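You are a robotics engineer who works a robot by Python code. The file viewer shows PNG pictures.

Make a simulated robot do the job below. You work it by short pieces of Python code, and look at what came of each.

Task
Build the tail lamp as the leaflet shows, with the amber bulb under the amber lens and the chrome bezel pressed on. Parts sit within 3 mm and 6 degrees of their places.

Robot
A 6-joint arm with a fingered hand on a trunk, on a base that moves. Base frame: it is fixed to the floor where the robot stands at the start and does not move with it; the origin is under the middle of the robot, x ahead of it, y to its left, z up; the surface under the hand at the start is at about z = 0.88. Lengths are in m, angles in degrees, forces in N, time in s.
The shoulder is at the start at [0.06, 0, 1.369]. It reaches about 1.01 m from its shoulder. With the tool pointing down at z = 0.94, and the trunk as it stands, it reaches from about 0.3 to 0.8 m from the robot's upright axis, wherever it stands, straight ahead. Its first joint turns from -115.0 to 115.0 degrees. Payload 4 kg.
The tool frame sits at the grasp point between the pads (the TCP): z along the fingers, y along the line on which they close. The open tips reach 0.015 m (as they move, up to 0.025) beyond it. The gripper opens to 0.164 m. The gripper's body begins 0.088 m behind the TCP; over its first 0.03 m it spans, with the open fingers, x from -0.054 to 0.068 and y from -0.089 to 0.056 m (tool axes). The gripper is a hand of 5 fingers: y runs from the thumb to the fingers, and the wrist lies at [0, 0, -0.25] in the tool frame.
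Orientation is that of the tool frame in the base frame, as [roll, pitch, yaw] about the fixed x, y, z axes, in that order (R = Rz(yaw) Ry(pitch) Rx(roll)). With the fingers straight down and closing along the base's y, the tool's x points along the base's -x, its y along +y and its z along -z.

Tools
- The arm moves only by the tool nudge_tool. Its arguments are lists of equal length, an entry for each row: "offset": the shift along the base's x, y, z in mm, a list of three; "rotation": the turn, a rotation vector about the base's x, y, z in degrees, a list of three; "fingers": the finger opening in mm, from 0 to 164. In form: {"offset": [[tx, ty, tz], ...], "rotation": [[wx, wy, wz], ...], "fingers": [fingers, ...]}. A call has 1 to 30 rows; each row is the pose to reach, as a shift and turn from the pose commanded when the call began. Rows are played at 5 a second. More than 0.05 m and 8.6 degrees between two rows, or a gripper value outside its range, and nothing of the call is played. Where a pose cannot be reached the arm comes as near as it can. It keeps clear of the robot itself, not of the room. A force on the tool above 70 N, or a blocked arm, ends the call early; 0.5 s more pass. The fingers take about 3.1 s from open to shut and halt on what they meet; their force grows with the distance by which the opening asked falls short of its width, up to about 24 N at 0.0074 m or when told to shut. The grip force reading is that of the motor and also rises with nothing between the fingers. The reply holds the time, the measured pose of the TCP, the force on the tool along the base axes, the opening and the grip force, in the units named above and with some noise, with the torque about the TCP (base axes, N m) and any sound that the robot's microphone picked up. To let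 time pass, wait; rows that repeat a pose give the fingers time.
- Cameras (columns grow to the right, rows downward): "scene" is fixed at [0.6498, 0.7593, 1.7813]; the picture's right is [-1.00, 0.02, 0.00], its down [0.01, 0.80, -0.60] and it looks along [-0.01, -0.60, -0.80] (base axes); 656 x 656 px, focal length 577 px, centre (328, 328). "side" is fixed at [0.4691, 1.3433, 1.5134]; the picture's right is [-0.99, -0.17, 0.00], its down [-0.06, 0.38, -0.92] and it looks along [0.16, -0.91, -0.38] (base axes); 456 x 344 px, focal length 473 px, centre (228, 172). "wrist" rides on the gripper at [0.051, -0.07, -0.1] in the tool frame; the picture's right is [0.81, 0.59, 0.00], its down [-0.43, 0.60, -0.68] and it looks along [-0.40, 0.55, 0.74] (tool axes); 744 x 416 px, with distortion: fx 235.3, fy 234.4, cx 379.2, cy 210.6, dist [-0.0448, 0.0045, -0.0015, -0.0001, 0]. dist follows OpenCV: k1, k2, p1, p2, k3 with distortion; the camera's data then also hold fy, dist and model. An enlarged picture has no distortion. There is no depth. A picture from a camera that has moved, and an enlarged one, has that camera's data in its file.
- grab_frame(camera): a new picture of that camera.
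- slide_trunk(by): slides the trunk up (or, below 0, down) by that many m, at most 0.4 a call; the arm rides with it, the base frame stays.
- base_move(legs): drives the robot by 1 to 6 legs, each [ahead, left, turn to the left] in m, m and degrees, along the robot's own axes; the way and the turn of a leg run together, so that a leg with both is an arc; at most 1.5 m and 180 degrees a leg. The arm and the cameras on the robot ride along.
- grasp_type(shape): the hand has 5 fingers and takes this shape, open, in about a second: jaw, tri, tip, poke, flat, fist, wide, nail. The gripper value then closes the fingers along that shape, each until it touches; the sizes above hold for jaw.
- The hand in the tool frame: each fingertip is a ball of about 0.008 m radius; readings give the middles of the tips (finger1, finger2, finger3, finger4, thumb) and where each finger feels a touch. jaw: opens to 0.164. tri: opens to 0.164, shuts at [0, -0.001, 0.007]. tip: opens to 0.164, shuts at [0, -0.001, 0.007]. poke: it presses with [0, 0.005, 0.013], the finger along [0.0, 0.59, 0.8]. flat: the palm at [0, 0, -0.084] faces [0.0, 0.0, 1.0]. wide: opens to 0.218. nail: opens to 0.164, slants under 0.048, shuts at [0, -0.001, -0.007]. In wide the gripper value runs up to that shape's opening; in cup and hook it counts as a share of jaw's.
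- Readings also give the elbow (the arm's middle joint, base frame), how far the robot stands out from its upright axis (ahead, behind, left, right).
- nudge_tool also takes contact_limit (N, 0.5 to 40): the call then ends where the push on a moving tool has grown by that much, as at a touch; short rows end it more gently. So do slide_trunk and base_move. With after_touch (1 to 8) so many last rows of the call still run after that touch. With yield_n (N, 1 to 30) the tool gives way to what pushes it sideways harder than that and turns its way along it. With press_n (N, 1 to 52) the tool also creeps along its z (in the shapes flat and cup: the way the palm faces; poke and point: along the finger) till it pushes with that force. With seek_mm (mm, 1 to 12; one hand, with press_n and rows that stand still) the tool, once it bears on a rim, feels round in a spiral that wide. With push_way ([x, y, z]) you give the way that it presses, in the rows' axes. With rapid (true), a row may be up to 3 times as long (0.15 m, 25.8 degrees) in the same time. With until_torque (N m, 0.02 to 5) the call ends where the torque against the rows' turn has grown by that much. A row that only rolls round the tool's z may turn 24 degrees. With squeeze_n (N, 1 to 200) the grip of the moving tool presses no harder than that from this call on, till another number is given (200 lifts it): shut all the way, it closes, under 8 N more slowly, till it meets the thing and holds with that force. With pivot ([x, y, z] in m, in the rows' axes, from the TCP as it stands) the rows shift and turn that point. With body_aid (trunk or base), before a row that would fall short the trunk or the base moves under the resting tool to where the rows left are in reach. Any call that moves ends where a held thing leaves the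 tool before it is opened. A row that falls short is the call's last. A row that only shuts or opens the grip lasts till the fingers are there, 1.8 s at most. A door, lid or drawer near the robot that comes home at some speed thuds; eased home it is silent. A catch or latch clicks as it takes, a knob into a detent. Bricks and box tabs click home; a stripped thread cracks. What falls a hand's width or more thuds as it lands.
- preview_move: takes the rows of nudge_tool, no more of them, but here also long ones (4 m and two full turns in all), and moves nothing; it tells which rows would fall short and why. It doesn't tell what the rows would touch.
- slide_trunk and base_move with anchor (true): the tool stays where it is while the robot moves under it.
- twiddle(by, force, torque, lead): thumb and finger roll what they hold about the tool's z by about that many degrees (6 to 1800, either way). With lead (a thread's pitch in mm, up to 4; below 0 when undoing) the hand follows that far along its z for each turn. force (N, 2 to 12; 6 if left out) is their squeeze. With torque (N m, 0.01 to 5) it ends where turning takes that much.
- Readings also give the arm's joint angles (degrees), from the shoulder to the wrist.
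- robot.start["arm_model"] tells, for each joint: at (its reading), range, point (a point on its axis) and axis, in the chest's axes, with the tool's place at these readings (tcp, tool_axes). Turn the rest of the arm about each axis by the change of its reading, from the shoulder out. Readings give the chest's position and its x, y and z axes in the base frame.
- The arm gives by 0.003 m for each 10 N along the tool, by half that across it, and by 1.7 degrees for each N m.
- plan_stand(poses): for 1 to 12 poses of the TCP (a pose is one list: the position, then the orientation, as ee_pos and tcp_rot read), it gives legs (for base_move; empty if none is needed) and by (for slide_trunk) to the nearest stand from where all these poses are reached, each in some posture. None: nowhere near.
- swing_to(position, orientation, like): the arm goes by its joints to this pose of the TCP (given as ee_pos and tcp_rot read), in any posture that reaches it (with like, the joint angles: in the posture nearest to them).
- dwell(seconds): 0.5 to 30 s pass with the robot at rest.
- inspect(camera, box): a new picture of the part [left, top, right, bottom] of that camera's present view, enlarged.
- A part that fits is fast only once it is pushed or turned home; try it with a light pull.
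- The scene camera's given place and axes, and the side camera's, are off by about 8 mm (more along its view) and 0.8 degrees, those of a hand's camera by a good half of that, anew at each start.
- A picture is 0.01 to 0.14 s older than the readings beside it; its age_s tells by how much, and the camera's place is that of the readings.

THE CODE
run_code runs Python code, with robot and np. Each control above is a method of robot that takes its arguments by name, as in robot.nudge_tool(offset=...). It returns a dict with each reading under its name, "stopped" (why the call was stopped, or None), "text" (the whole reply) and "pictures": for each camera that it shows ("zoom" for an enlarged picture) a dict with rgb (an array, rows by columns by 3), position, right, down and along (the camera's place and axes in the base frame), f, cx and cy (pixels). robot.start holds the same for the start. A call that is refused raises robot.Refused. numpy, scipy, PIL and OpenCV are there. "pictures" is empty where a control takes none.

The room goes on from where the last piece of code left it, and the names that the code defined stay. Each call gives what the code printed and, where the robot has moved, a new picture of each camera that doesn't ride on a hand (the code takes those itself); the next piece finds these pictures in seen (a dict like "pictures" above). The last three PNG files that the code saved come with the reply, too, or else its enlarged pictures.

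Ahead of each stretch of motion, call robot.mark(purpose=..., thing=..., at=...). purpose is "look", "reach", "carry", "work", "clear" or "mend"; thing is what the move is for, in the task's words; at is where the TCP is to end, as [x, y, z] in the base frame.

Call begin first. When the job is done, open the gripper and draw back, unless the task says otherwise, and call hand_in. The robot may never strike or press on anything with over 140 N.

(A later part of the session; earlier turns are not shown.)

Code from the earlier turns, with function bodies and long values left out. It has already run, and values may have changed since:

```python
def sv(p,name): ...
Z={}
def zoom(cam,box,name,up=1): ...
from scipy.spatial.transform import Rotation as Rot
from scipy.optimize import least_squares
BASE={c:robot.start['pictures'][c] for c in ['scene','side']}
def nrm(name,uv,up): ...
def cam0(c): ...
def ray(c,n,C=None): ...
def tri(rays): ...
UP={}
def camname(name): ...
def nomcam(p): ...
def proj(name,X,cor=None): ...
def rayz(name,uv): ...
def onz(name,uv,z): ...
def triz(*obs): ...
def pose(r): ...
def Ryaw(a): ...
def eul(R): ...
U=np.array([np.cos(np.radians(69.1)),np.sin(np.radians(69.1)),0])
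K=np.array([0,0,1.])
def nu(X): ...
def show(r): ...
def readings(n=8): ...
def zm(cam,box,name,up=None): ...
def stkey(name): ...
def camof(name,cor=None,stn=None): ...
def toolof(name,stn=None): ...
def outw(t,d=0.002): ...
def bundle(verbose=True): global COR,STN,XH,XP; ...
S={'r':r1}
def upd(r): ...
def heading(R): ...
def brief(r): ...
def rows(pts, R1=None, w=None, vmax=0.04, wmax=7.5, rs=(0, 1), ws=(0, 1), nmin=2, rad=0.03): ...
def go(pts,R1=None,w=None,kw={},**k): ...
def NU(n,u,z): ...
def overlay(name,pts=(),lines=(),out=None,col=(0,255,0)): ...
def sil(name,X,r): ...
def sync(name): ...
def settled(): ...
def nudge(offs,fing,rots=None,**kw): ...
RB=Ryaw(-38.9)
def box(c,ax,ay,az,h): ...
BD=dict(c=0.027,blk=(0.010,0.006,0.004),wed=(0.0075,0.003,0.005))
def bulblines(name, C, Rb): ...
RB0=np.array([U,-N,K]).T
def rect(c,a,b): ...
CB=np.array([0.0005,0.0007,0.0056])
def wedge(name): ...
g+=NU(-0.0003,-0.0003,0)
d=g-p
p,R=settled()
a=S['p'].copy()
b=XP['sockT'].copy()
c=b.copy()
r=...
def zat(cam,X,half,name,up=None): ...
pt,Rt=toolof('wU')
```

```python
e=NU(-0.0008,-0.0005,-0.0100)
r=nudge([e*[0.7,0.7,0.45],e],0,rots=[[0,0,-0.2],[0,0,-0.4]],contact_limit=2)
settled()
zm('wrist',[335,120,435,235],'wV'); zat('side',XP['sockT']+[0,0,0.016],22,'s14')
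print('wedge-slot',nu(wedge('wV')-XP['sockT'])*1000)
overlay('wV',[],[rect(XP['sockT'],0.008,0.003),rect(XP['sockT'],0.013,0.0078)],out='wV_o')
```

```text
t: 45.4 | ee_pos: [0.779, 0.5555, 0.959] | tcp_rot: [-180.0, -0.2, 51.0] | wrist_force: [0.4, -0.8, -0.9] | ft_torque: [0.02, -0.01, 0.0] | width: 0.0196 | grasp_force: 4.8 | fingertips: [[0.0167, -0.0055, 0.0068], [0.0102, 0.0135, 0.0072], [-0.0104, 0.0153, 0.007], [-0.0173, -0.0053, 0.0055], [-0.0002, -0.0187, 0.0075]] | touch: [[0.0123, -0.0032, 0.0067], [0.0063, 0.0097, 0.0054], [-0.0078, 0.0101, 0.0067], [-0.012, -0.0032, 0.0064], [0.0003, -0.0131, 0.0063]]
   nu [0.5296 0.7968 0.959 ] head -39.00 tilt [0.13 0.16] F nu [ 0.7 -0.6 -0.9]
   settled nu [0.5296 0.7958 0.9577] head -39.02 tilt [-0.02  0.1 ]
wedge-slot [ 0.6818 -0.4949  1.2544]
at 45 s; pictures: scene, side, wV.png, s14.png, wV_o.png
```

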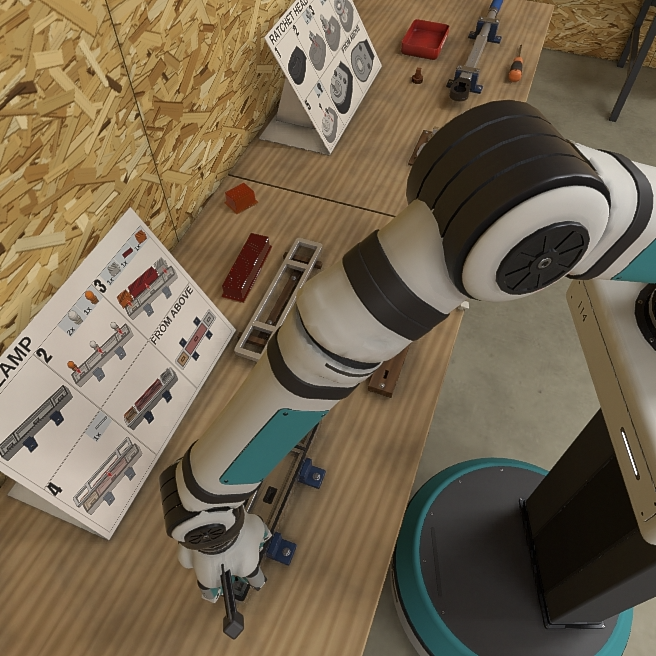

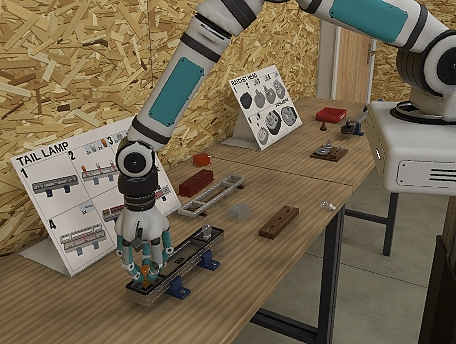

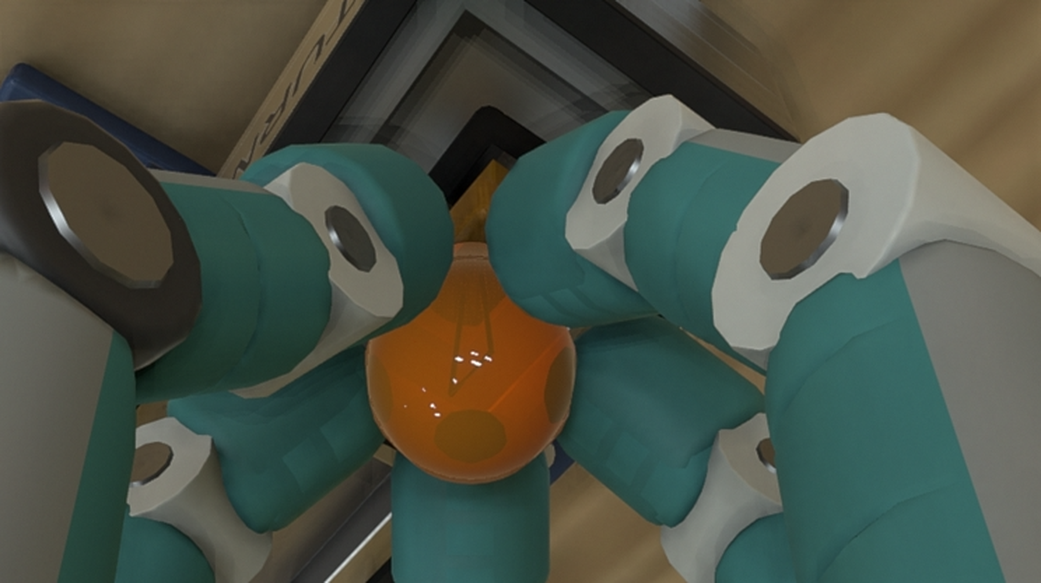

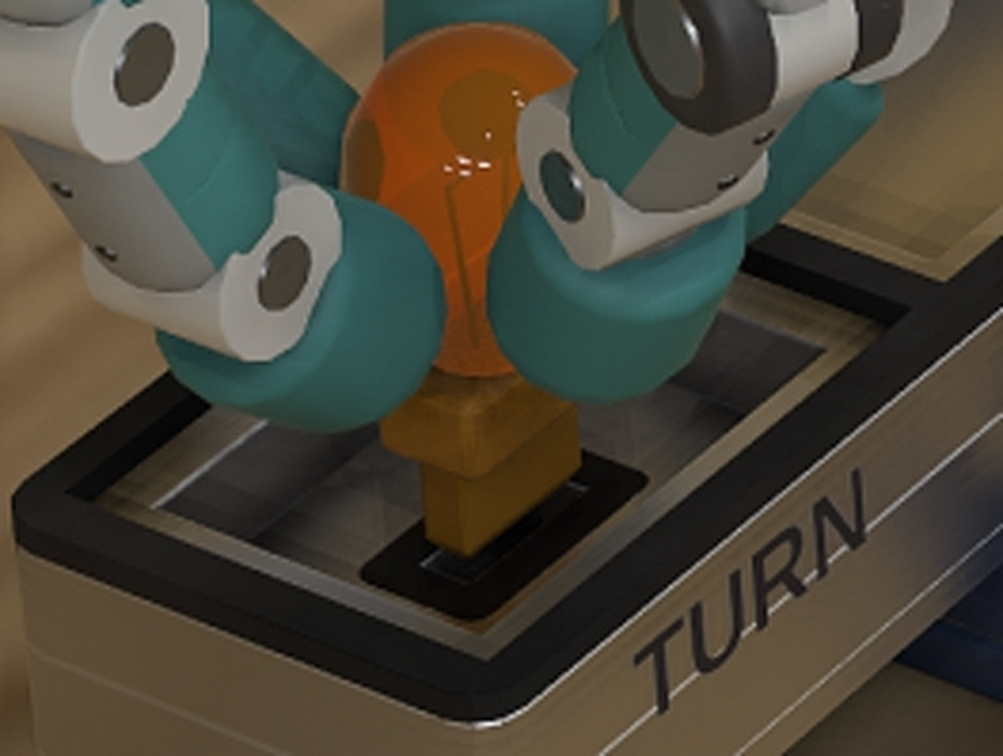

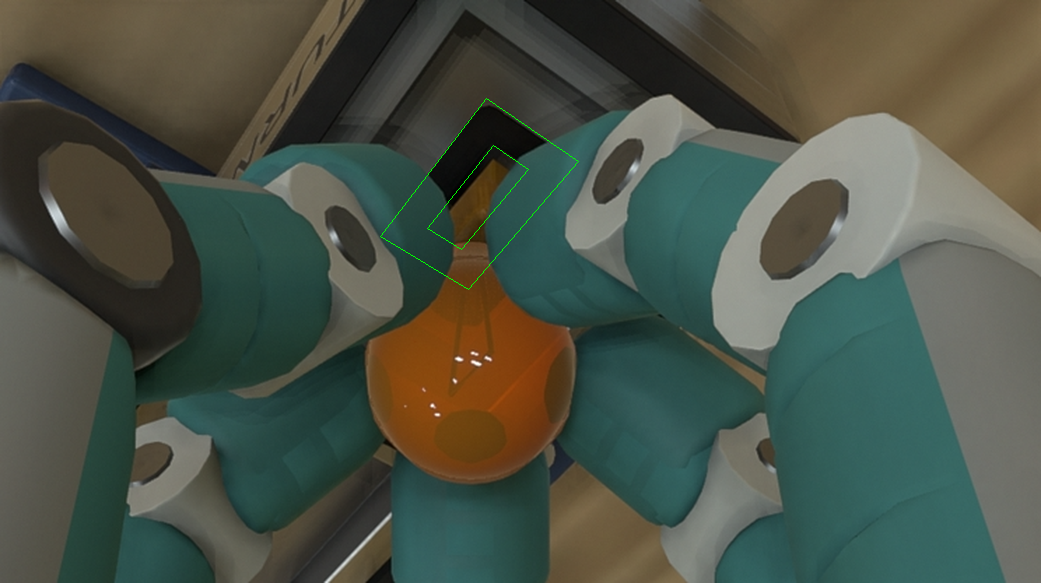

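```python
robot.mark(purpose='work',thing='amber bulb',at=(XP['sockT']+[0,0,0.032]).tolist())
l=NU(-0.0002,0.0002,0)
r=nudge([l-K*z for z in (0.0015,0.003,0.005,0.008,0.011,0.0135)],0,contact_limit=3)
settled()
zat('side',XP['sockT']+[0,0,0.016],22,'s15')
if 'snap' in r['text']:
    r=nudge([K*0.001,K*0.002],0,contact_limit=3); zat('side',XP['sockT']+[0,0,0.016],22,'s16')
```

```text
STOPPED: stopped in row 6: the force on the tool changed by as much as was asked; the commanded pose now lies on the row's line, as far along as the tool got
t: 47.3 | ee_pos: [0.7789, 0.5556, 0.948] | tcp_rot: [-180.0, -0.2, 51.0] | wrist_force: [0.0, 0.6, 1.1] | ft_torque: [0.03, -0.02, 0.0] | width: 0.0196 | grasp_force: 4.9 | fingertips: [[0.0167, -0.0055, 0.0068], [0.0102, 0.0135, 0.0072], [-0.0114, 0.0142, 0.0071], [-0.0173, -0.0053, 0.0055], [-0.0002, -0.0187, 0.0075]] | touch: [[0.0119, -0.0043, 0.0057], [0.007, 0.0091, 0.0063], [-0.0091, 0.01, 0.0057], [-0.0122, -0.0031, 0.0051], [-0.0001, -0.012, 0.0064]] | heard: snap | stopped in row 6: the force on the tool changed by as much as was asked; the commanded pose now lies on the row's line, as far along as the tool got
   nu [0.5294 0.7969 0.948 ] head -39.00 tilt [0.13 0.16] F nu [-0.2  0.6  1.1]
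   settled nu [0.5293 0.7966 0.9472] head -39.00 tilt [0.01 0.17]
STOPPED: stopped in row 2: the force on the tool changed by as much as was asked; the commanded pose now lies on the row's line, as far along as the tool got
t: 48.3 | ee_pos: [0.7789, 0.5555, 0.9482] | tcp_rot: [-180.0, -0.2, 51.0] | wrist_force: [-0.8, 0.4, -0.2] | ft_torque: [0.03, 0.01, -0.03] | width: 0.0187 | grasp_force: 4.9 | fingertips: [[0.0167, -0.0055, 0.0068], [0.0102, 0.0135, 0.0072], [-0.0109, 0.0147, 0.007], [-0.0175, -0.0045, 0.006], [-0.0003, -0.0175, 0.0067]] | touch: [[0.0124, -0.0031, 0.0063], [0.0077, 0.0097, 0.0053], [-0.0075, 0.0097, 0.006], [-0.0117, -0.0029, 0.006], [0.0, -0.0117, 0.0067]] | stopped in row 2: the force on the tool changed by as much as was asked; the commanded pose now lies on the row's line, as far along as the tool got
   nu [0.5295 0.7968 0.9482] head -39.00 tilt [0.13 0.16] F nu [-0.9  0.1 -0.2]
at 48 s; pictures: scene, side, s15.png, s16.png
```

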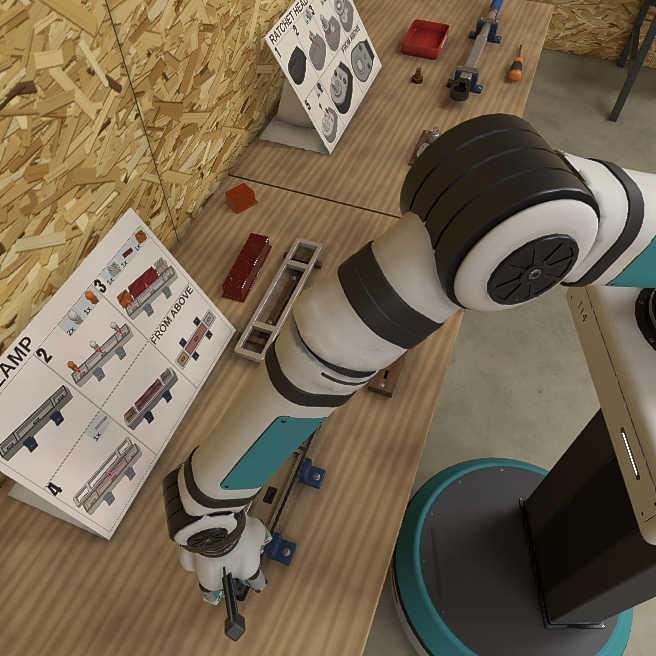

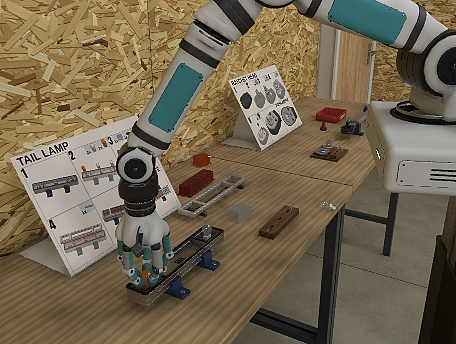

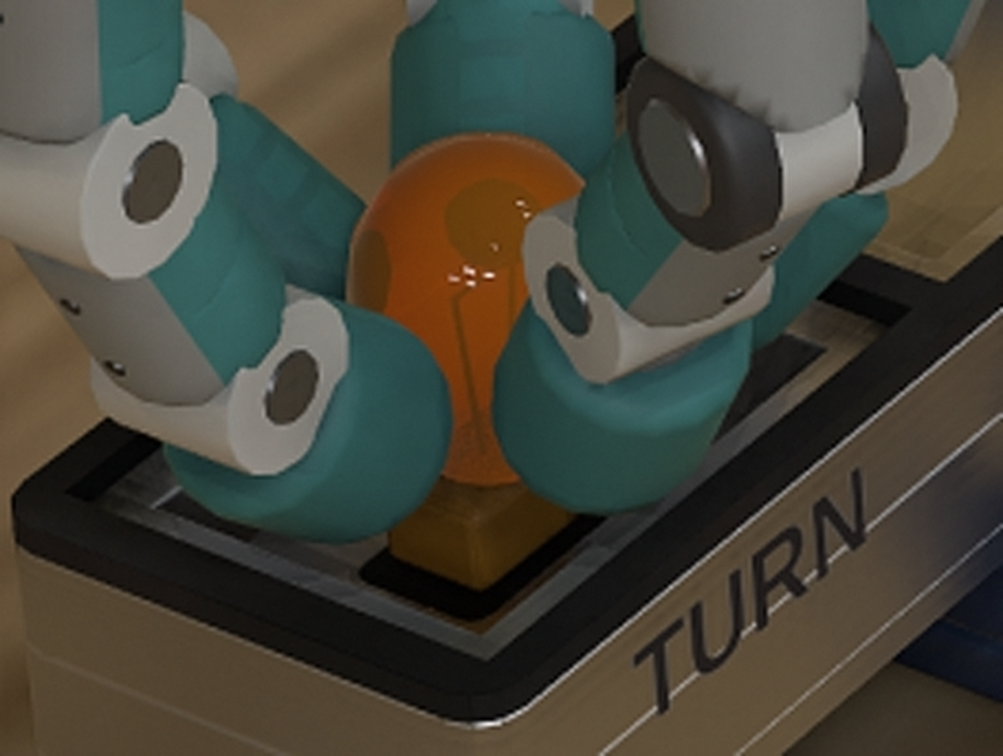

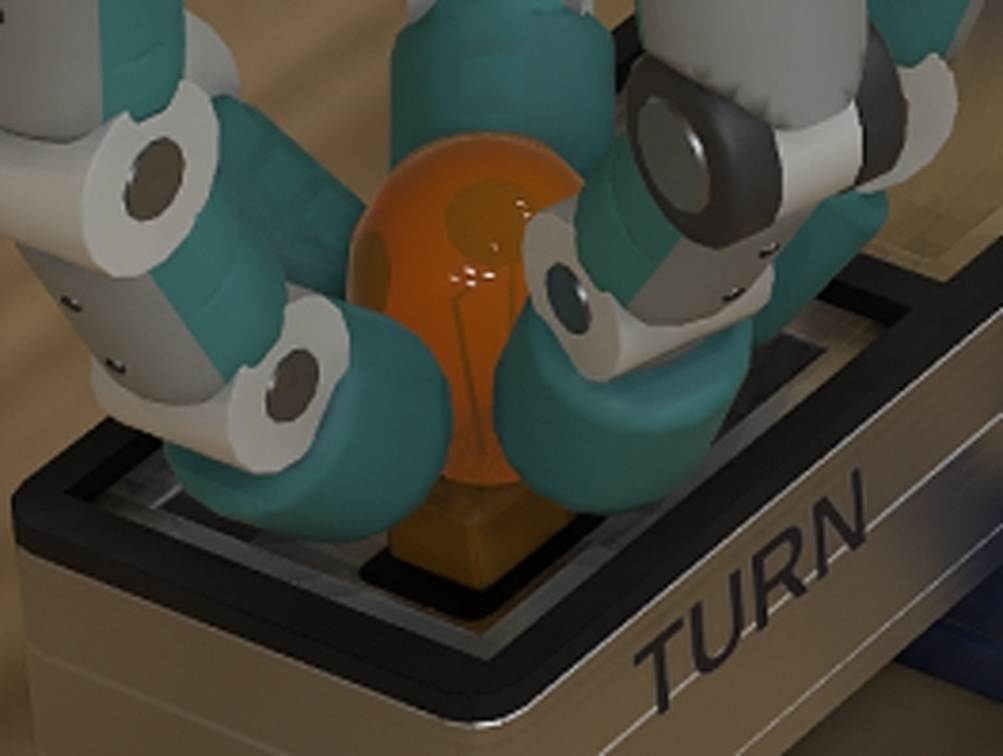

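```python
zat('side',NU(0.345,0.2,0.89),20,'f_side')
TZ=0.8783
def rot(axis,deg): return Rot.from_rotvec(np.array(axis,float)/np.linalg.norm(axis)*deg,degrees=True).as_matrix()
# rough pose of the lying bulb from the earlier pictures
print('wedge end corners',[ (nu(triz(('m1',a),('m2',b))[0]),triz(('m1',a),('m2',b))[1]) for a,b in [((524,463),(572,397)),((528,521),(568,430)),((484,436),(530,366)),((487,511),(525,407)),((449,432),(499,360))]])
Rpick=rot(-U,10)@Ryaw(-56.9)     # neck gap toward -n
Rpick=Ryaw(-56.9); Rpick=rot(U,10)@Rpick; print('pick z',nu(Rpick[:,2]))
Rplace=rot(U,-76)@Rpick; print('place z',nu(Rplace[:,2]))
pp=XP['b3']-Rplace[:,2]*0.006
poses=[list(NU(0.36,0.198,0.897))+eul(Rpick),list(pp)+eul(Rplace),list(pp+[0,0,0.05])+eul(Rplace),list(pp-Rplace[:,2]*0.05)+eul(Rplace),list(XP['b3']+[0,0,0.007])+eul(RB),list(XP['sockS']+[0,0,0.034])+eul(RB),list(XP['sockS']+[0,0,0.09])+eul(RB)]
print(robot.plan_stand(poses=poses)['text']); print(S['r']['robot x, y, heading'],S['r']['joint angles'])
AM=robot.start['arm_model']
def fk(q,chest):
    R=np.eye(3); t=np.zeros(3); pts=[]
    for i in range(7):
        ax=np.array(AM['axis'][i]); pt=np.array(AM['point'][i]); pts.append(chest+R@pt+t)
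        if np.linalg.norm(ax)<0.5: continue
        Ri=rot(ax,q[i]-AM['at'][i]); t=t+R@(pt-Ri@pt); R=R@Ri
    return chest+R@np.array(AM['tcp'])+t,R@np.array(AM['tool_axes']).T,pts
def ik(p,R,chest,q0):
    def f(x):
        q=[x[0],x[1],0,x[2],x[3],x[4],x[5]]; a,b,_=fk(q,chest); return np.r_[(a-p)*1000,Rot.from_matrix(b@R.T).as_rotvec(degrees=True)*3]
    s=least_squares(f,[q0[i] for i in (0,1,3,4,5,6)]); x=s.x; return np.array([x[0],x[1],0,x[2],x[3],x[4],x[5]]),s.cost
from scipy.spatial.transform import Slerp
for st in [(-0.12,0.38),(-0.16,0.42),(-0.12,0.50),(-0.12,0.30)]:
    ch=NU(st[0],st[1],1.368); q=S['r']['joint angles']; print(st)
    for f in np.linspace(0,1,6):
        Rr=rot(U,-76*f)@Rpick; p=NU(0.36,0.198,0.94)*(1-f)+pp*f
        q,c=ik(p,Rr,ch,q); print('  ',q.round(0),round(c,2))
```

```text
wedge end corners [(array([0.3263, 0.1796, 0.8849]), [np.float64(0.02), np.float64(0.02)]), (array([0.3221, 0.1944, 0.8838]), [np.float64(0.1), np.float64(0.1)]), (array([0.3364, 0.1806, 0.8911]), [np.float64(0.24), np.float64(0.24)]), (array([0.3311, 0.1999, 0.8899]), [np.float64(0.08), np.float64(0.08)]), (array([0.3437, 0.1824, 0.8916]), [np.float64(0.0), np.float64(0.0)])]
pick z [-0.1736  0.     -0.9848]
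place z [ 0.9135 -0.     -0.4067]
legs: [[0.0, 0.075, 0.0]]
by: 0.0
[0.1711, 0.3862, -0.1] [-17.3, 58.5, 0.0, 88.9, 0.4, 32.4, 56.0]
(-0.12, 0.38)
   [ 44.  55.   0. 101.  -7.  33.  19.] 0.0
   [ 45.  51.   0. 112.  10.  12.   3.] 0.0
   [ 45.  51.   0. 120. -40. -13.  52.] 0.0
   [ 45.  55.   0. 125. -24. -36.  36.] 0.0
   [ 44.  63.   0. 126. -21. -59.  32.] 0.0
   [ 42.  74.   0. 121. -20. -80.  30.] 0.0
(-0.16, 0.42)
   [46. 60.  0. 90. -7. 40. 16.] 0.0
   [ 47.  55.   0. 102.   7.  19.   3.] 0.0
   [ 48.  53.   0. 111. 108.   9. -97.] 0.0
   [  48.   56.    0.  117.  148.   30. -138.] 0.0
   [  48.   63.    0.  118.  154.   52. -145.] 0.0
   [  46.   73.    0.  115.  156.   73. -148.] 0.0
(-0.12, 0.5)
   [55. 60.  0. 89. -9. 40.  9.] 0.0
   [ 57.  55.   0. 101.   9.  20.  -8.] 0.0
   [ 59.  54.   0. 110.  89.  12. -89.] 0.0
   [  61.   57.    0.  115.  132.   30. -134.] 0.0
   [  62.   64.    0.  116.  139.   51. -144.] 0.0
   [  61.   73.    0.  113.  141.   71. -148.] 0.0
(-0.12, 0.3)
   [ 36.  53.   0. 106.  -5.  31.  26.] 0.0
   [ 35.  49.   0. 117.   8.   9.  14.] 0.0
   [ 34.  50.   0. 125. -17. -15.  41.] 0.0
   [ 32.  55.   0. 129. -10. -39.  35.] 0.0
   [ 30.  64.   0. 129.  -7. -63.  34.] 0.0
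   [ 26.  75.   0. 123.  -5. -84.  34.] 0.0
at 48 s; pictures: scene, side, f_side.png
```

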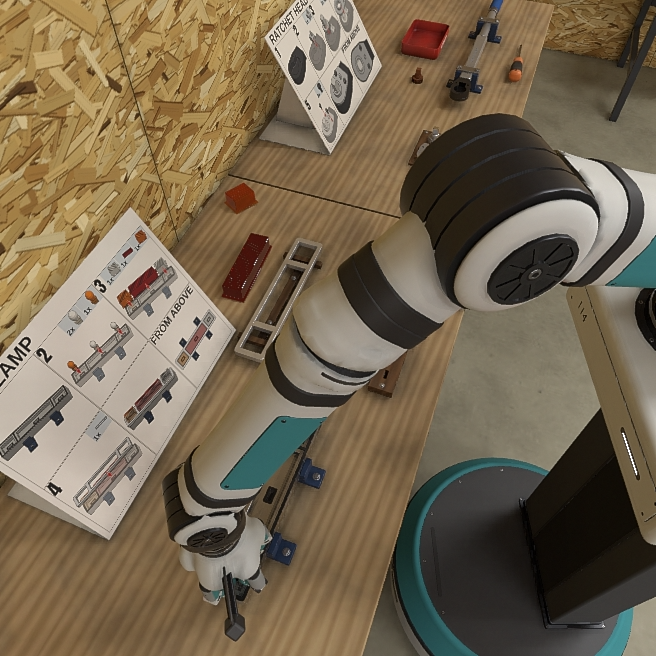

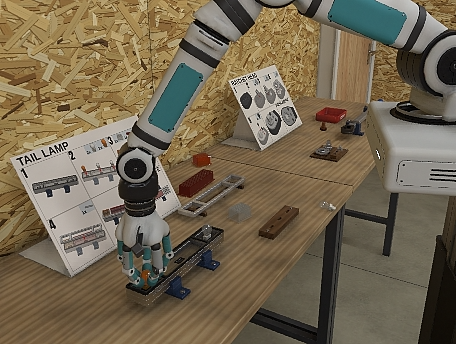

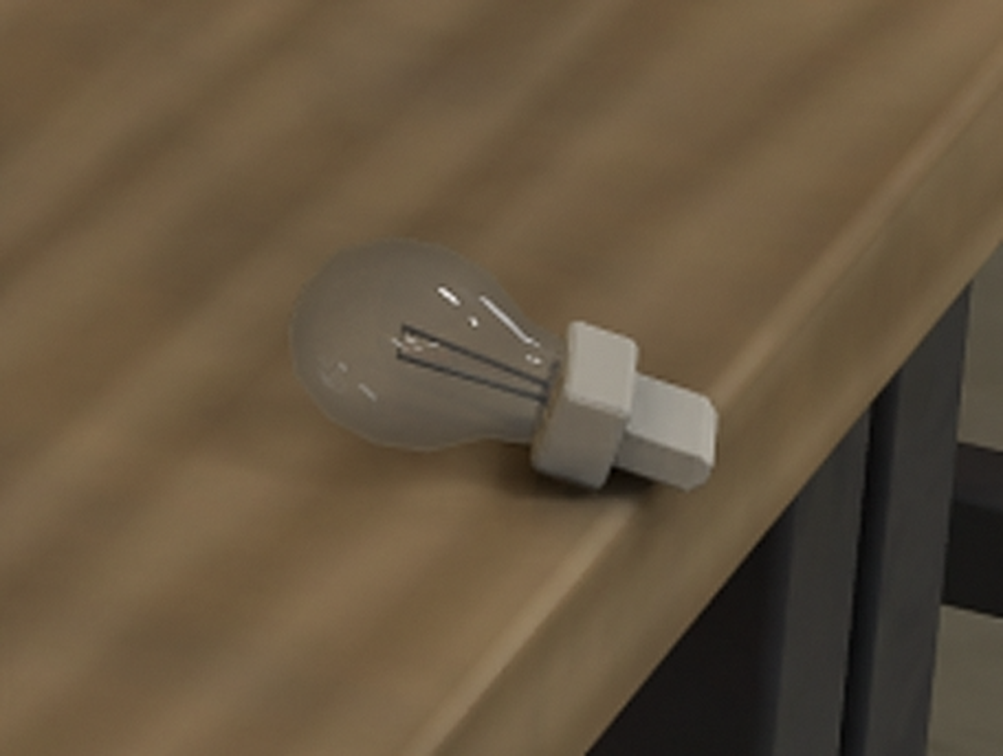

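```python
def bulbR(hd,slope,roll=0):
    d=np.array([np.cos(np.radians(hd)),np.sin(np.radians(hd)),0]); dn=d*np.cos(np.radians(slope))-K*np.sin(np.radians(slope))
    up=-dn; lg=np.cross(d,K); 
    if lg@U<0: lg=-lg
    return rot(up,roll)@np.array([lg,np.cross(up,lg),up]).T
Cf=onz('f_side',(395,345),TZ+0.0122); print(nu(Cf))
Rf=bulbR(174.5,12)
for nm in ['f_side','m1']: overlay(nm,[],bulblines(nm,Cf,Rf),out=nm+'_o')
dh=np.array([np.cos(np.radians(174.5)),np.sin(np.radians(174.5)),0])
Rpick=rot(np.cross(dh,K),10)@Ryaw(174.5-216); print('pick z',nu(Rpick[:,2]),'alpha',np.degrees(np.arccos(Rpick[:,2]@-Rf[:,2])))
Rplace=RB0@Rf.T@Rpick; print('place z',nu(Rplace[:,2]))
sl=Slerp([0,1],Rot.from_matrix([Rpick,Rplace]))
for slot in ['b3','b2']:
  pp=XP[slot]-Rplace[:,2]*0.006
  for st in [(0.024,0.55),(0.0,0.62),(-0.05,0.58),(-0.1,0.55),(-0.16,0.42),(0.024,0.65)]:
    ch=NU(st[0],st[1],1.368); q=[50,55,0,100,0,35,10]; qs=[]
    for f in np.linspace(0,1,16):
        p=NU(0.36,0.198,0.96)*(1-f)+(pp+[0,0,0.04])*f
        q,c=ik(p,sl(f).as_matrix(),ch,q); qs.append(q)
    q,c=ik(pp,Rplace,ch,q); qs=np.array(qs)
    print(slot,st,'end',q.round(0),'min|j6|',np.abs(qs[:,5]).min().round(1),'max step',np.abs(np.diff(qs,axis=0)).max().round(1))
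```

```text
[0.3599 0.1978 0.8905]
pick z [-0.1674 -0.0461 -0.9848] alpha 68.0
place z [ 0.9272 -0.     -0.3746]
b3 (0.024, 0.55) end [  88.   75.    0.  118.  117.   74. -157.] min|j6| 12.8 max step 26.9
b3 (0.0, 0.62) end [  89.   75.    0.  108.  113.   69. -147.] min|j6| 19.6 max step 18.5
b3 (-0.05, 0.58) end [  79.   75.    0.  110.  123.   71. -148.] min|j6| 17.2 max step 21.6
b3 (-0.1, 0.55) end [  70.   75.    0.  109.  132.   71. -147.] min|j6| 16.4 max step 24.7
b3 (-0.16, 0.42) end [  47.   75.    0.  114.  156.   76. -148.] min|j6| 9.6 max step 43.9
b3 (0.024, 0.65) end [  94.   75.    0.  105.  107.   68. -144.] min|j6| 21.9 max step 16.2
b2 (0.024, 0.55) end [  84.   77.    0.  124.  123.   78. -163.] min|j6| 11.7 max step 29.9
b2 (0.0, 0.62) end [  86.   75.    0.  115.  118.   72. -153.] min|j6| 18.1 max step 20.7
b2 (-0.05, 0.58) end [  74.   75.    0.  116.  130.   75. -153.] min|j6| 15.8 max step 24.1
b2 (-0.1, 0.55) end [  64.   75.    0.  115.  139.   75. -151.] min|j6| 15.0 max step 27.9
b2 (-0.16, 0.42) end [  38.   75.    0.  116.  164.   79. -147.] min|j6| 8.6 max step 48.6
b2 (0.024, 0.65) end [  92.   74.    0.  113.  112.   70. -151.] min|j6| 20.3 max step 18.1
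at 48 s; pictures: f_side_o.png, m1_o.png
```

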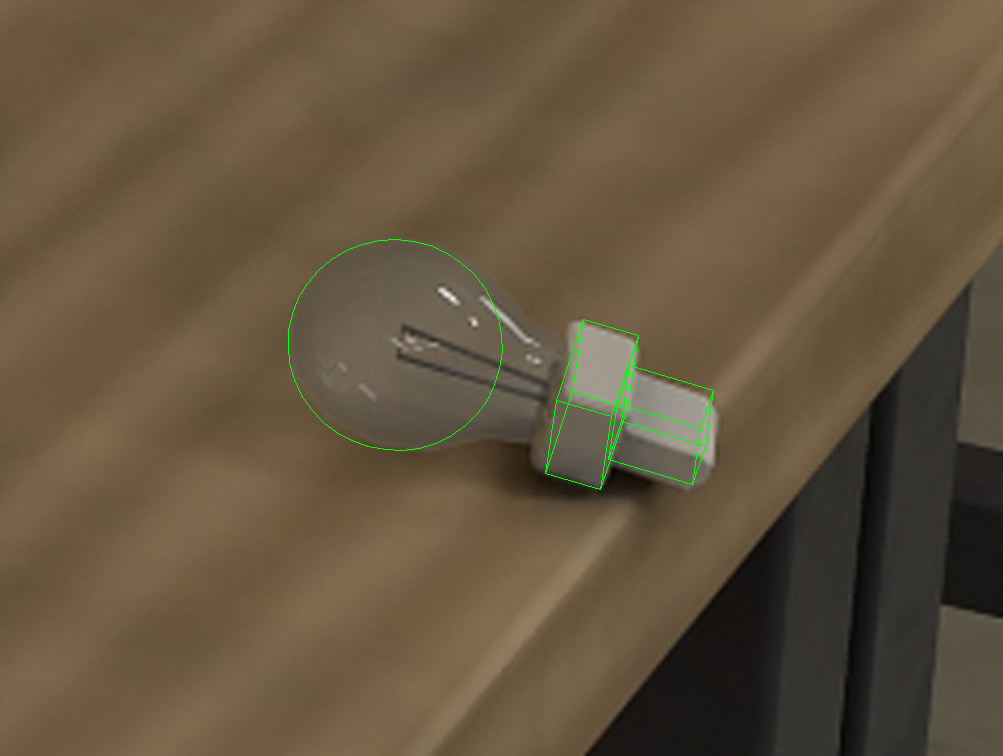

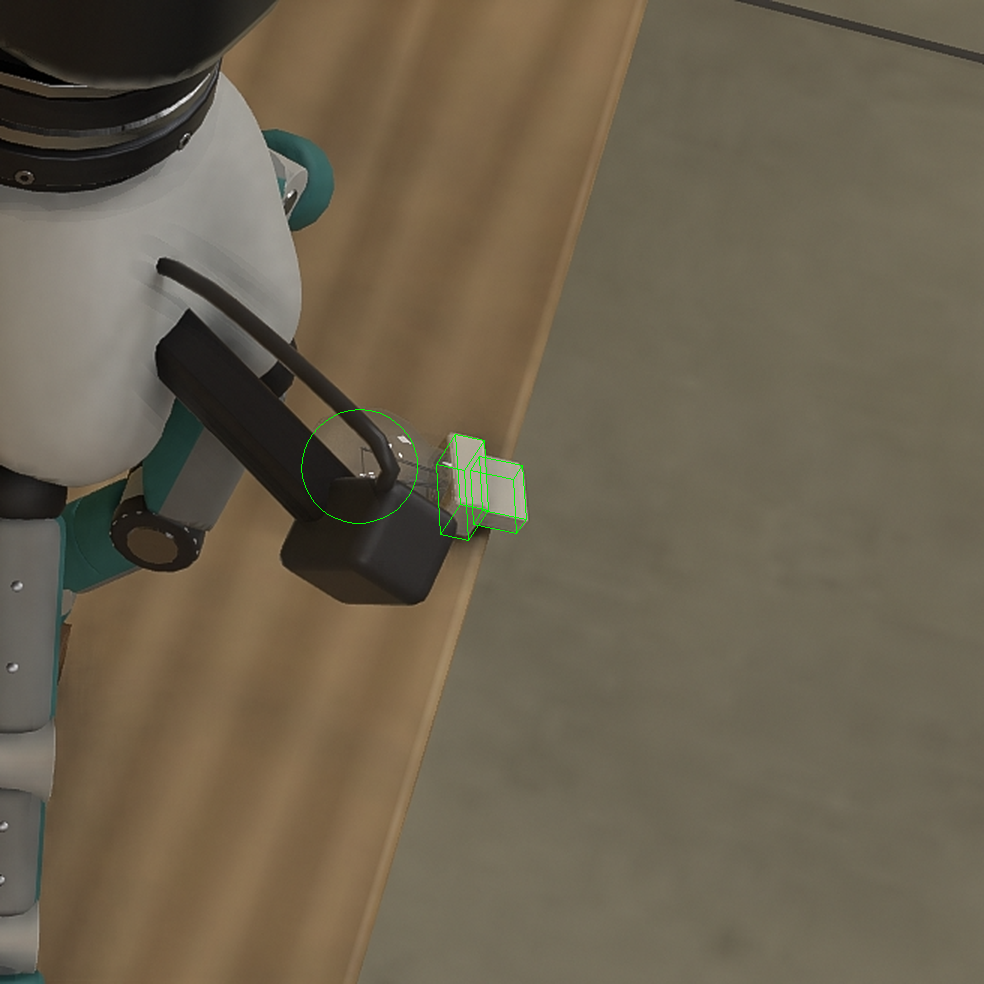

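```python
BD['blk']=(0.0098,0.0056,0.004)
robot.mark(purpose='clear',thing='amber bulb',at=(XP['sockT']+[0,0,0.09]).tolist())
r=nudge([[0,0,0]],36)
Rf=bulbR(174.5,13)
Rpick=rot(np.cross(dh,K),7)@Ryaw(174.5-216)
G=Cf-Rpick[:,2]*0.0056-dh*0.0025
robot.mark(purpose='mend',thing='clear bulb',at=G.tolist())
S['p'],S['R']=settled()
a=S['p'].copy(); a[2]=1.01; c=G-Rpick[:,2]*0.07; b=c+NU(0.02,0.05,0); b[2]=1.0
r=go([a,b,c],Rpick,36,vmax=0.045,rad=0.03,rs=(0.15,1))
r=robot.base_move(legs=[[0.017,0.205,0]],anchor=True); brief(r); upd(r); print(r['robot x, y, heading'],r['joint angles'])
p,R=settled()
zm('wrist',[300,90,460,230],'wW'); overlay('wW',[],bulblines('wW',Cf,Rf),out='wW_o')
zat('side',XP['sockT']*0.5+XP['sockB']*0.5+[0,0,0.01],62,'s17')
```

```text
t: 49.7 | ee_pos: [0.7789, 0.5553, 0.9482] | tcp_rot: [-180.0, -0.2, 51.0] | wrist_force: [-1.0, 0.7, -0.1] | mean force: [-0.25, 0.49, 0.13] | ft_torque: [0.0, -0.03, -0.03] | width: 0.036 | grasp_force: 0.1 | fingertips: [[0.0251, -0.0082, 0.0068], [0.0157, 0.0212, 0.0058], [-0.0158, 0.0202, 0.0072], [-0.025, -0.0079, 0.0072], [0.0004, -0.0271, 0.0073]]
   nu [0.5296 0.7966 0.9482] head -39.00 tilt [0.13 0.16] F nu [-1.2  0.3 -0.1]
   settled nu [0.5293 0.7962 0.9473] head -39.00 tilt [0.01 0.17]
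t: 54.6 | ee_pos: [0.4174, 0.0549, 0.9658] | tcp_rot: [-174.5, 4.1, 48.7] | wrist_force: [0.1, -0.5, 0.9] | ft_torque: [0.0, 0.02, -0.01] | width: 0.036 | grasp_force: 0.0 | fingertips: [[0.0251, -0.0082, 0.0068], [0.0157, 0.0212, 0.0058], [-0.0158, 0.0202, 0.0072], [-0.025, -0.0079, 0.0072], [0.0004, -0.0271, 0.0073]]
   nu [0.3704 0.2002 0.9658] head -41.69 tilt [-6.82  0.56] F nu [ 0.3 -0.4  0.9]
   rows 19 err mm [-1.  -0.4  0.3]
t: 59.3 | ee_pos: [0.417, 0.0538, 0.9657] | tcp_rot: [-174.4, 4.2, 48.6] | wrist_force: [-0.6, -0.2, 0.5] | ft_torque: [-0.01, 0.0, -0.01] | width: 0.036 | grasp_force: 0.2 | fingertips: [[0.0251, -0.0082, 0.0068], [0.0157, 0.0212, 0.0058], [-0.0158, 0.0202, 0.0072], [-0.025, -0.0079, 0.0072], [0.0004, -0.0271, 0.0073]]
   nu [0.3704 0.199  0.9657] head -41.81 tilt [-6.96  0.56] F nu [-0.5 -0.4  0.5]
[0.1889, 0.5844, -0.3] [69.5, 56.4, 0.0, 90.4, -10.4, 36.6, -19.5]
   settled nu [0.3703 0.1975 0.9633] head -41.80 tilt [-6.68  0.6 ]
at 59 s; pictures: scene, side, wW.png, wW_o.png, s17.png
```

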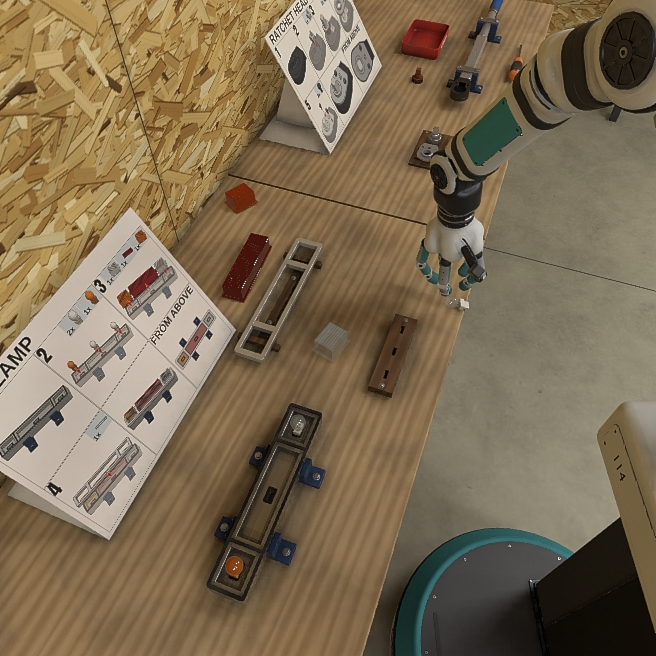

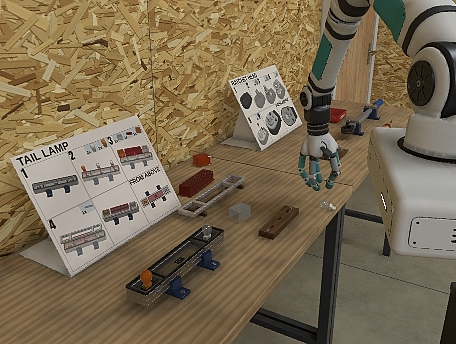

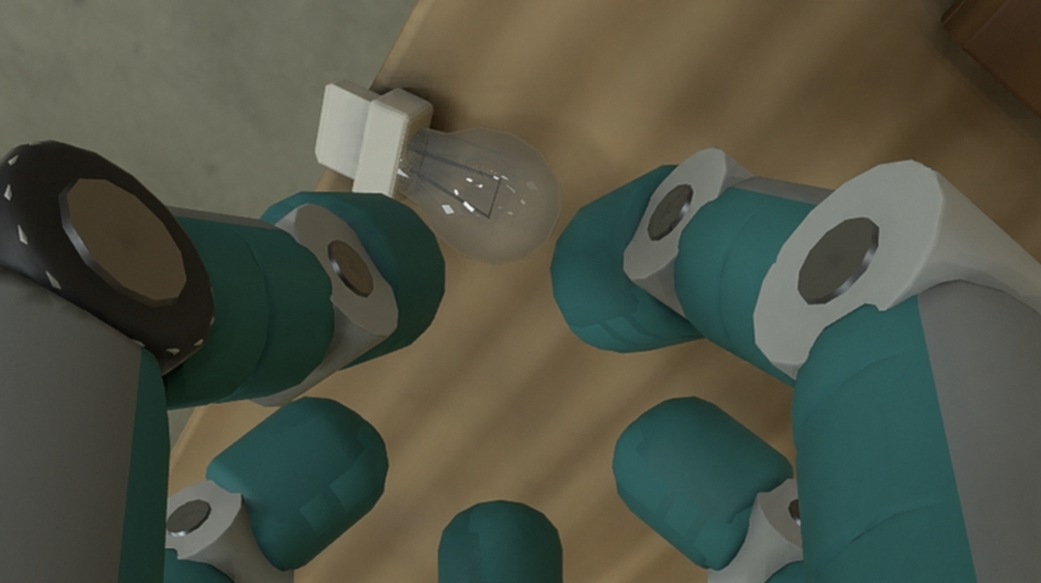

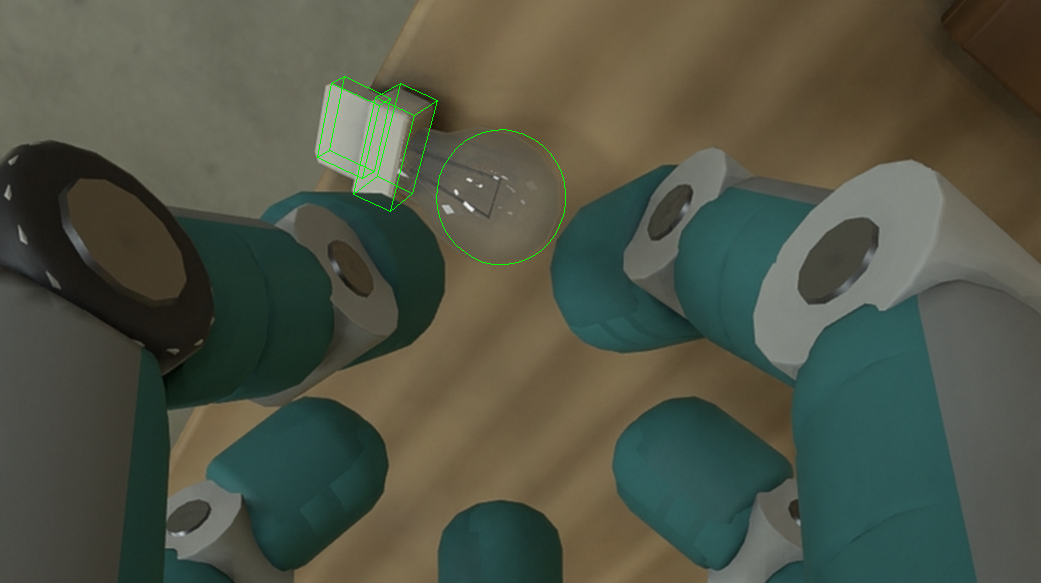

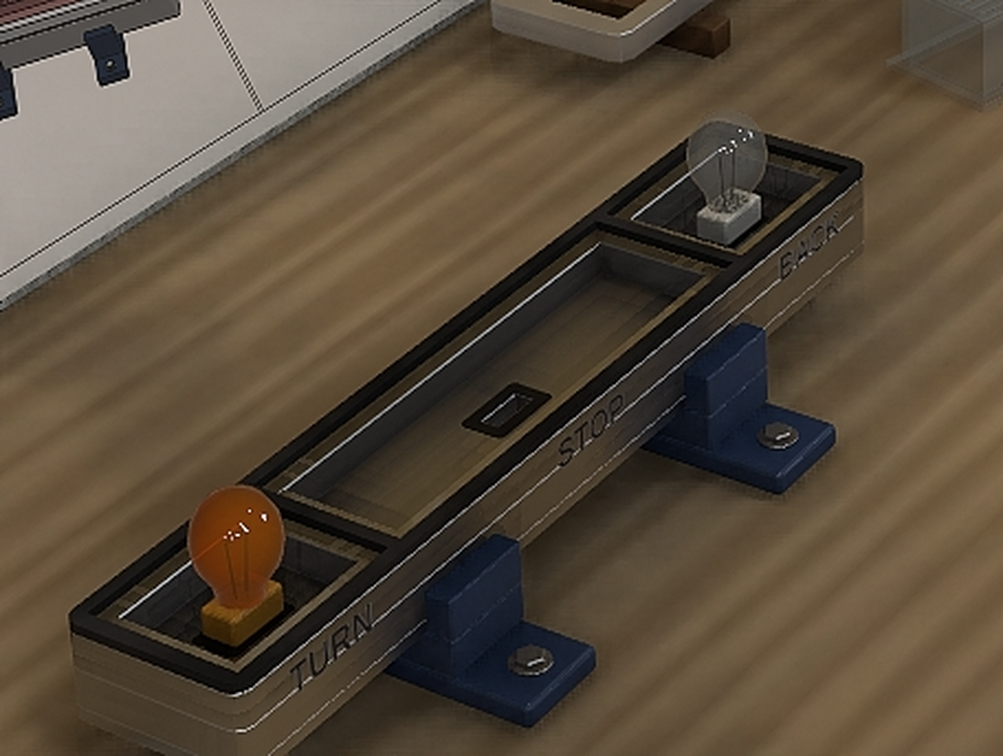

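```python
Cf=Cf+dh*0.0007
G=Cf-Rpick[:,2]*0.0056-dh*0.0022
S['p']=(p+pose(S['r'])[0]-[0,0,0.001])/2; S['R']=R
r=go([G-Rpick[:,2]*0.016],Rpick,35,vmax=0.018)
p,R=settled()
zm('wrist',[310,130,450,260],'wX'); overlay('wX',[],bulblines('wX',Cf,Rf),out='wX_o')
zat('side',Cf+[0,0,0.015],26,'s18')
print('glass in tool',R.T@(Cf-p))
```

```text
t: 60.7 | ee_pos: [0.4129, 0.0558, 0.9136] | tcp_rot: [-174.4, 4.2, 48.6] | wrist_force: [0.2, -0.3, 0.5] | ft_torque: [0.0, 0.01, -0.01] | width: 0.0351 | grasp_force: 0.1 | fingertips: [[0.0239, -0.0086, 0.0077], [0.0157, 0.0212, 0.0058], [-0.0148, 0.0207, 0.0067], [-0.025, -0.0079, 0.0072], [0.0002, -0.0264, 0.0062]]
   nu [0.3658 0.1994 0.9136] head -41.81 tilt [-6.96  0.56] F nu [ 0.3 -0.2  0.5]
   rows 5 err mm [ 2.  -0.2  1.7]
   settled nu [0.3654 0.1984 0.912 ] head -41.80 tilt [-6.77  0.6 ]
glass in tool [-0.0013 -0.0035  0.0221]
at 61 s; pictures: scene, side, wX.png, wX_o.png, s18.png
```

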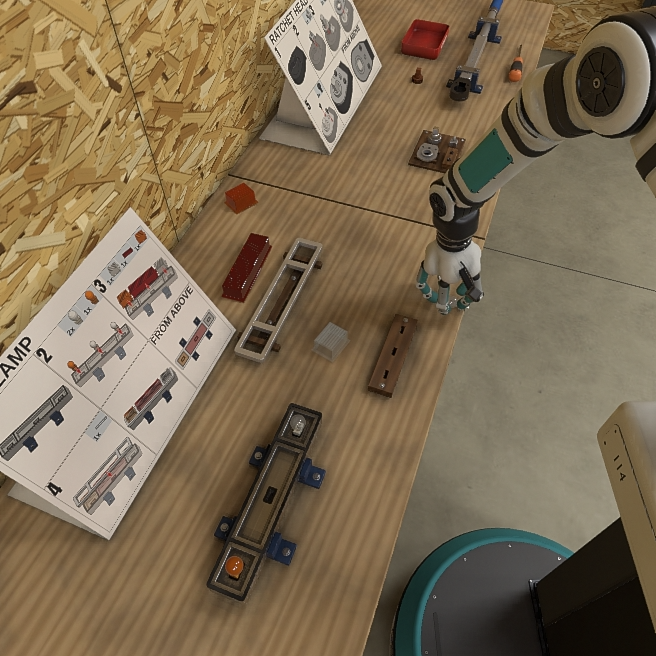

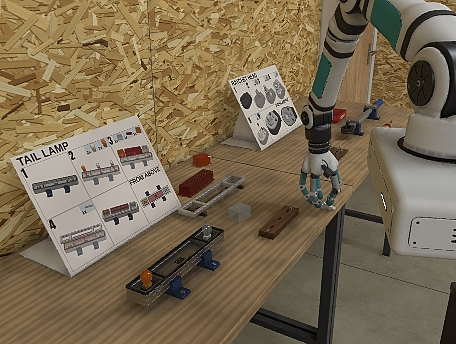

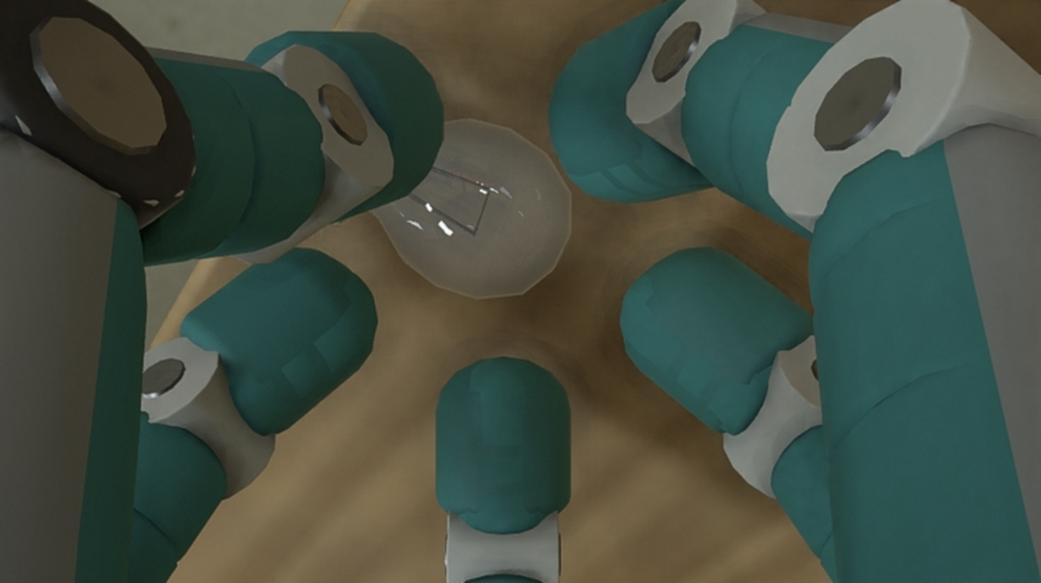

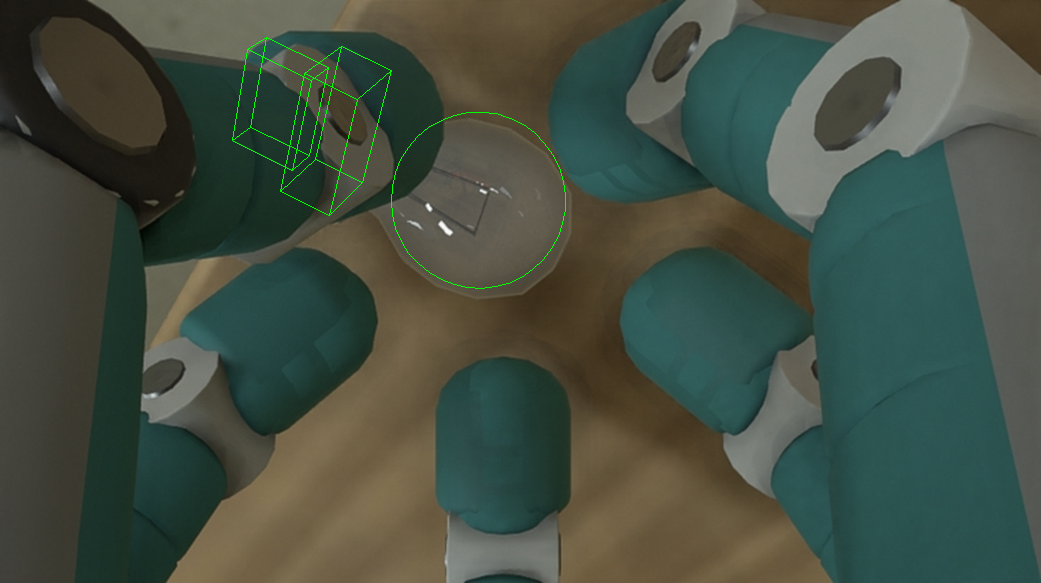

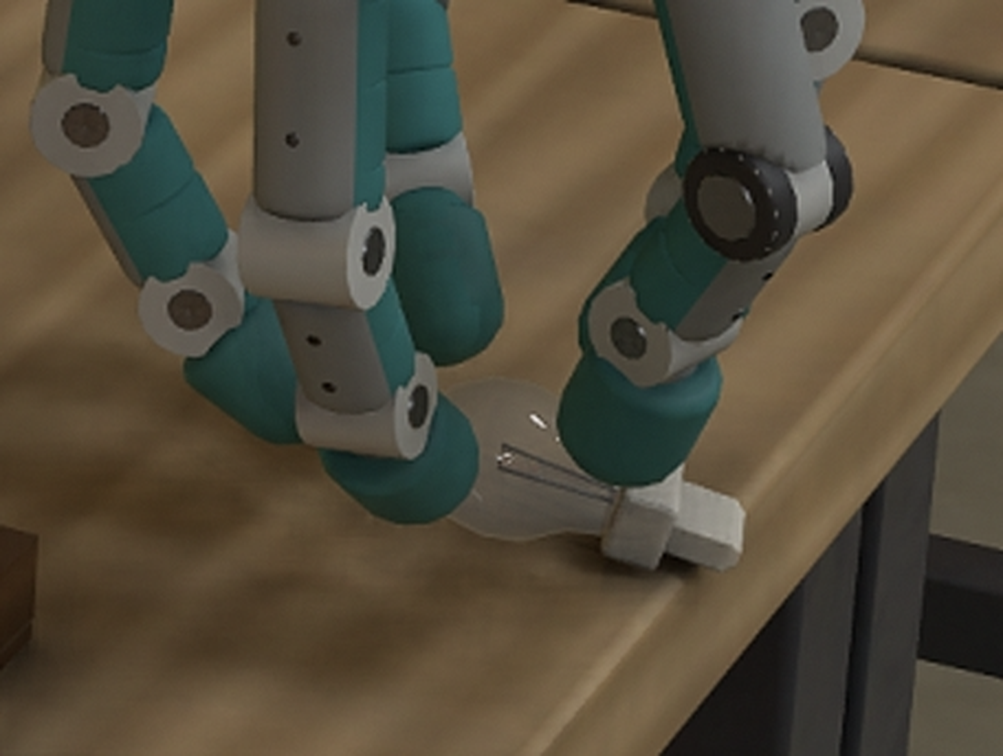

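```python
d=R@np.array([0.0002,-0.0008,0.0158])
r=nudge([d*0.3+R@np.array([0,-0.0004,0]),d*0.55,d*0.75,d*0.9,d],35,contact_limit=2)
p,R=settled()
zm('wrist',[310,130,450,260],'wY'); overlay('wY',[],bulblines('wY',Cf,Rf),out='wY_o')
zat('side',Cf+[0,0,0.01],26,'s19')
print('glass in tool',R.T@(Cf-p)); print('tips z',(p+np.array(r['fingertips'])@R.T)[:,2]-TZ)
```

```text
STOPPED: stopped in row 5: the force on the tool changed by as much as was asked; the commanded pose now lies on the row's line, as far along as the tool got
t: 62.2 | ee_pos: [0.4099, 0.0577, 0.902] | tcp_rot: [-174.4, 4.2, 48.6] | wrist_force: [-1.0, 0.0, 1.5] | ft_torque: [-0.05, 0.01, -0.01] | width: 0.0354 | grasp_force: 0.1 | fingertips: [[0.0239, -0.0086, 0.0077], [0.0157, 0.0212, 0.0058], [-0.0148, 0.0207, 0.0067], [-0.0244, -0.0087, 0.0062], [0.0002, -0.0264, 0.0062]] | touch: [-, -, -, [-0.0198, -0.011, 0.0112], [-0.0038, -0.0228, 0.0111]] | stopped in row 5: the force on the tool changed by as much as was asked; the commanded pose now lies on the row's line, as far along as the tool got
   nu [0.3623 0.2001 0.902 ] head -41.81 tilt [-6.96  0.56] F nu [-0.9 -0.4  1.5]
   settled nu [0.3627 0.1986 0.9012] head -41.82 tilt [-6.81  0.66]
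glass in tool [-0.0014 -0.0018  0.0111]
tips z [0.0144 0.014  0.0153 0.0193 0.0193]
at 62 s; pictures: scene, side, wY.png, wY_o.png, s19.png
```

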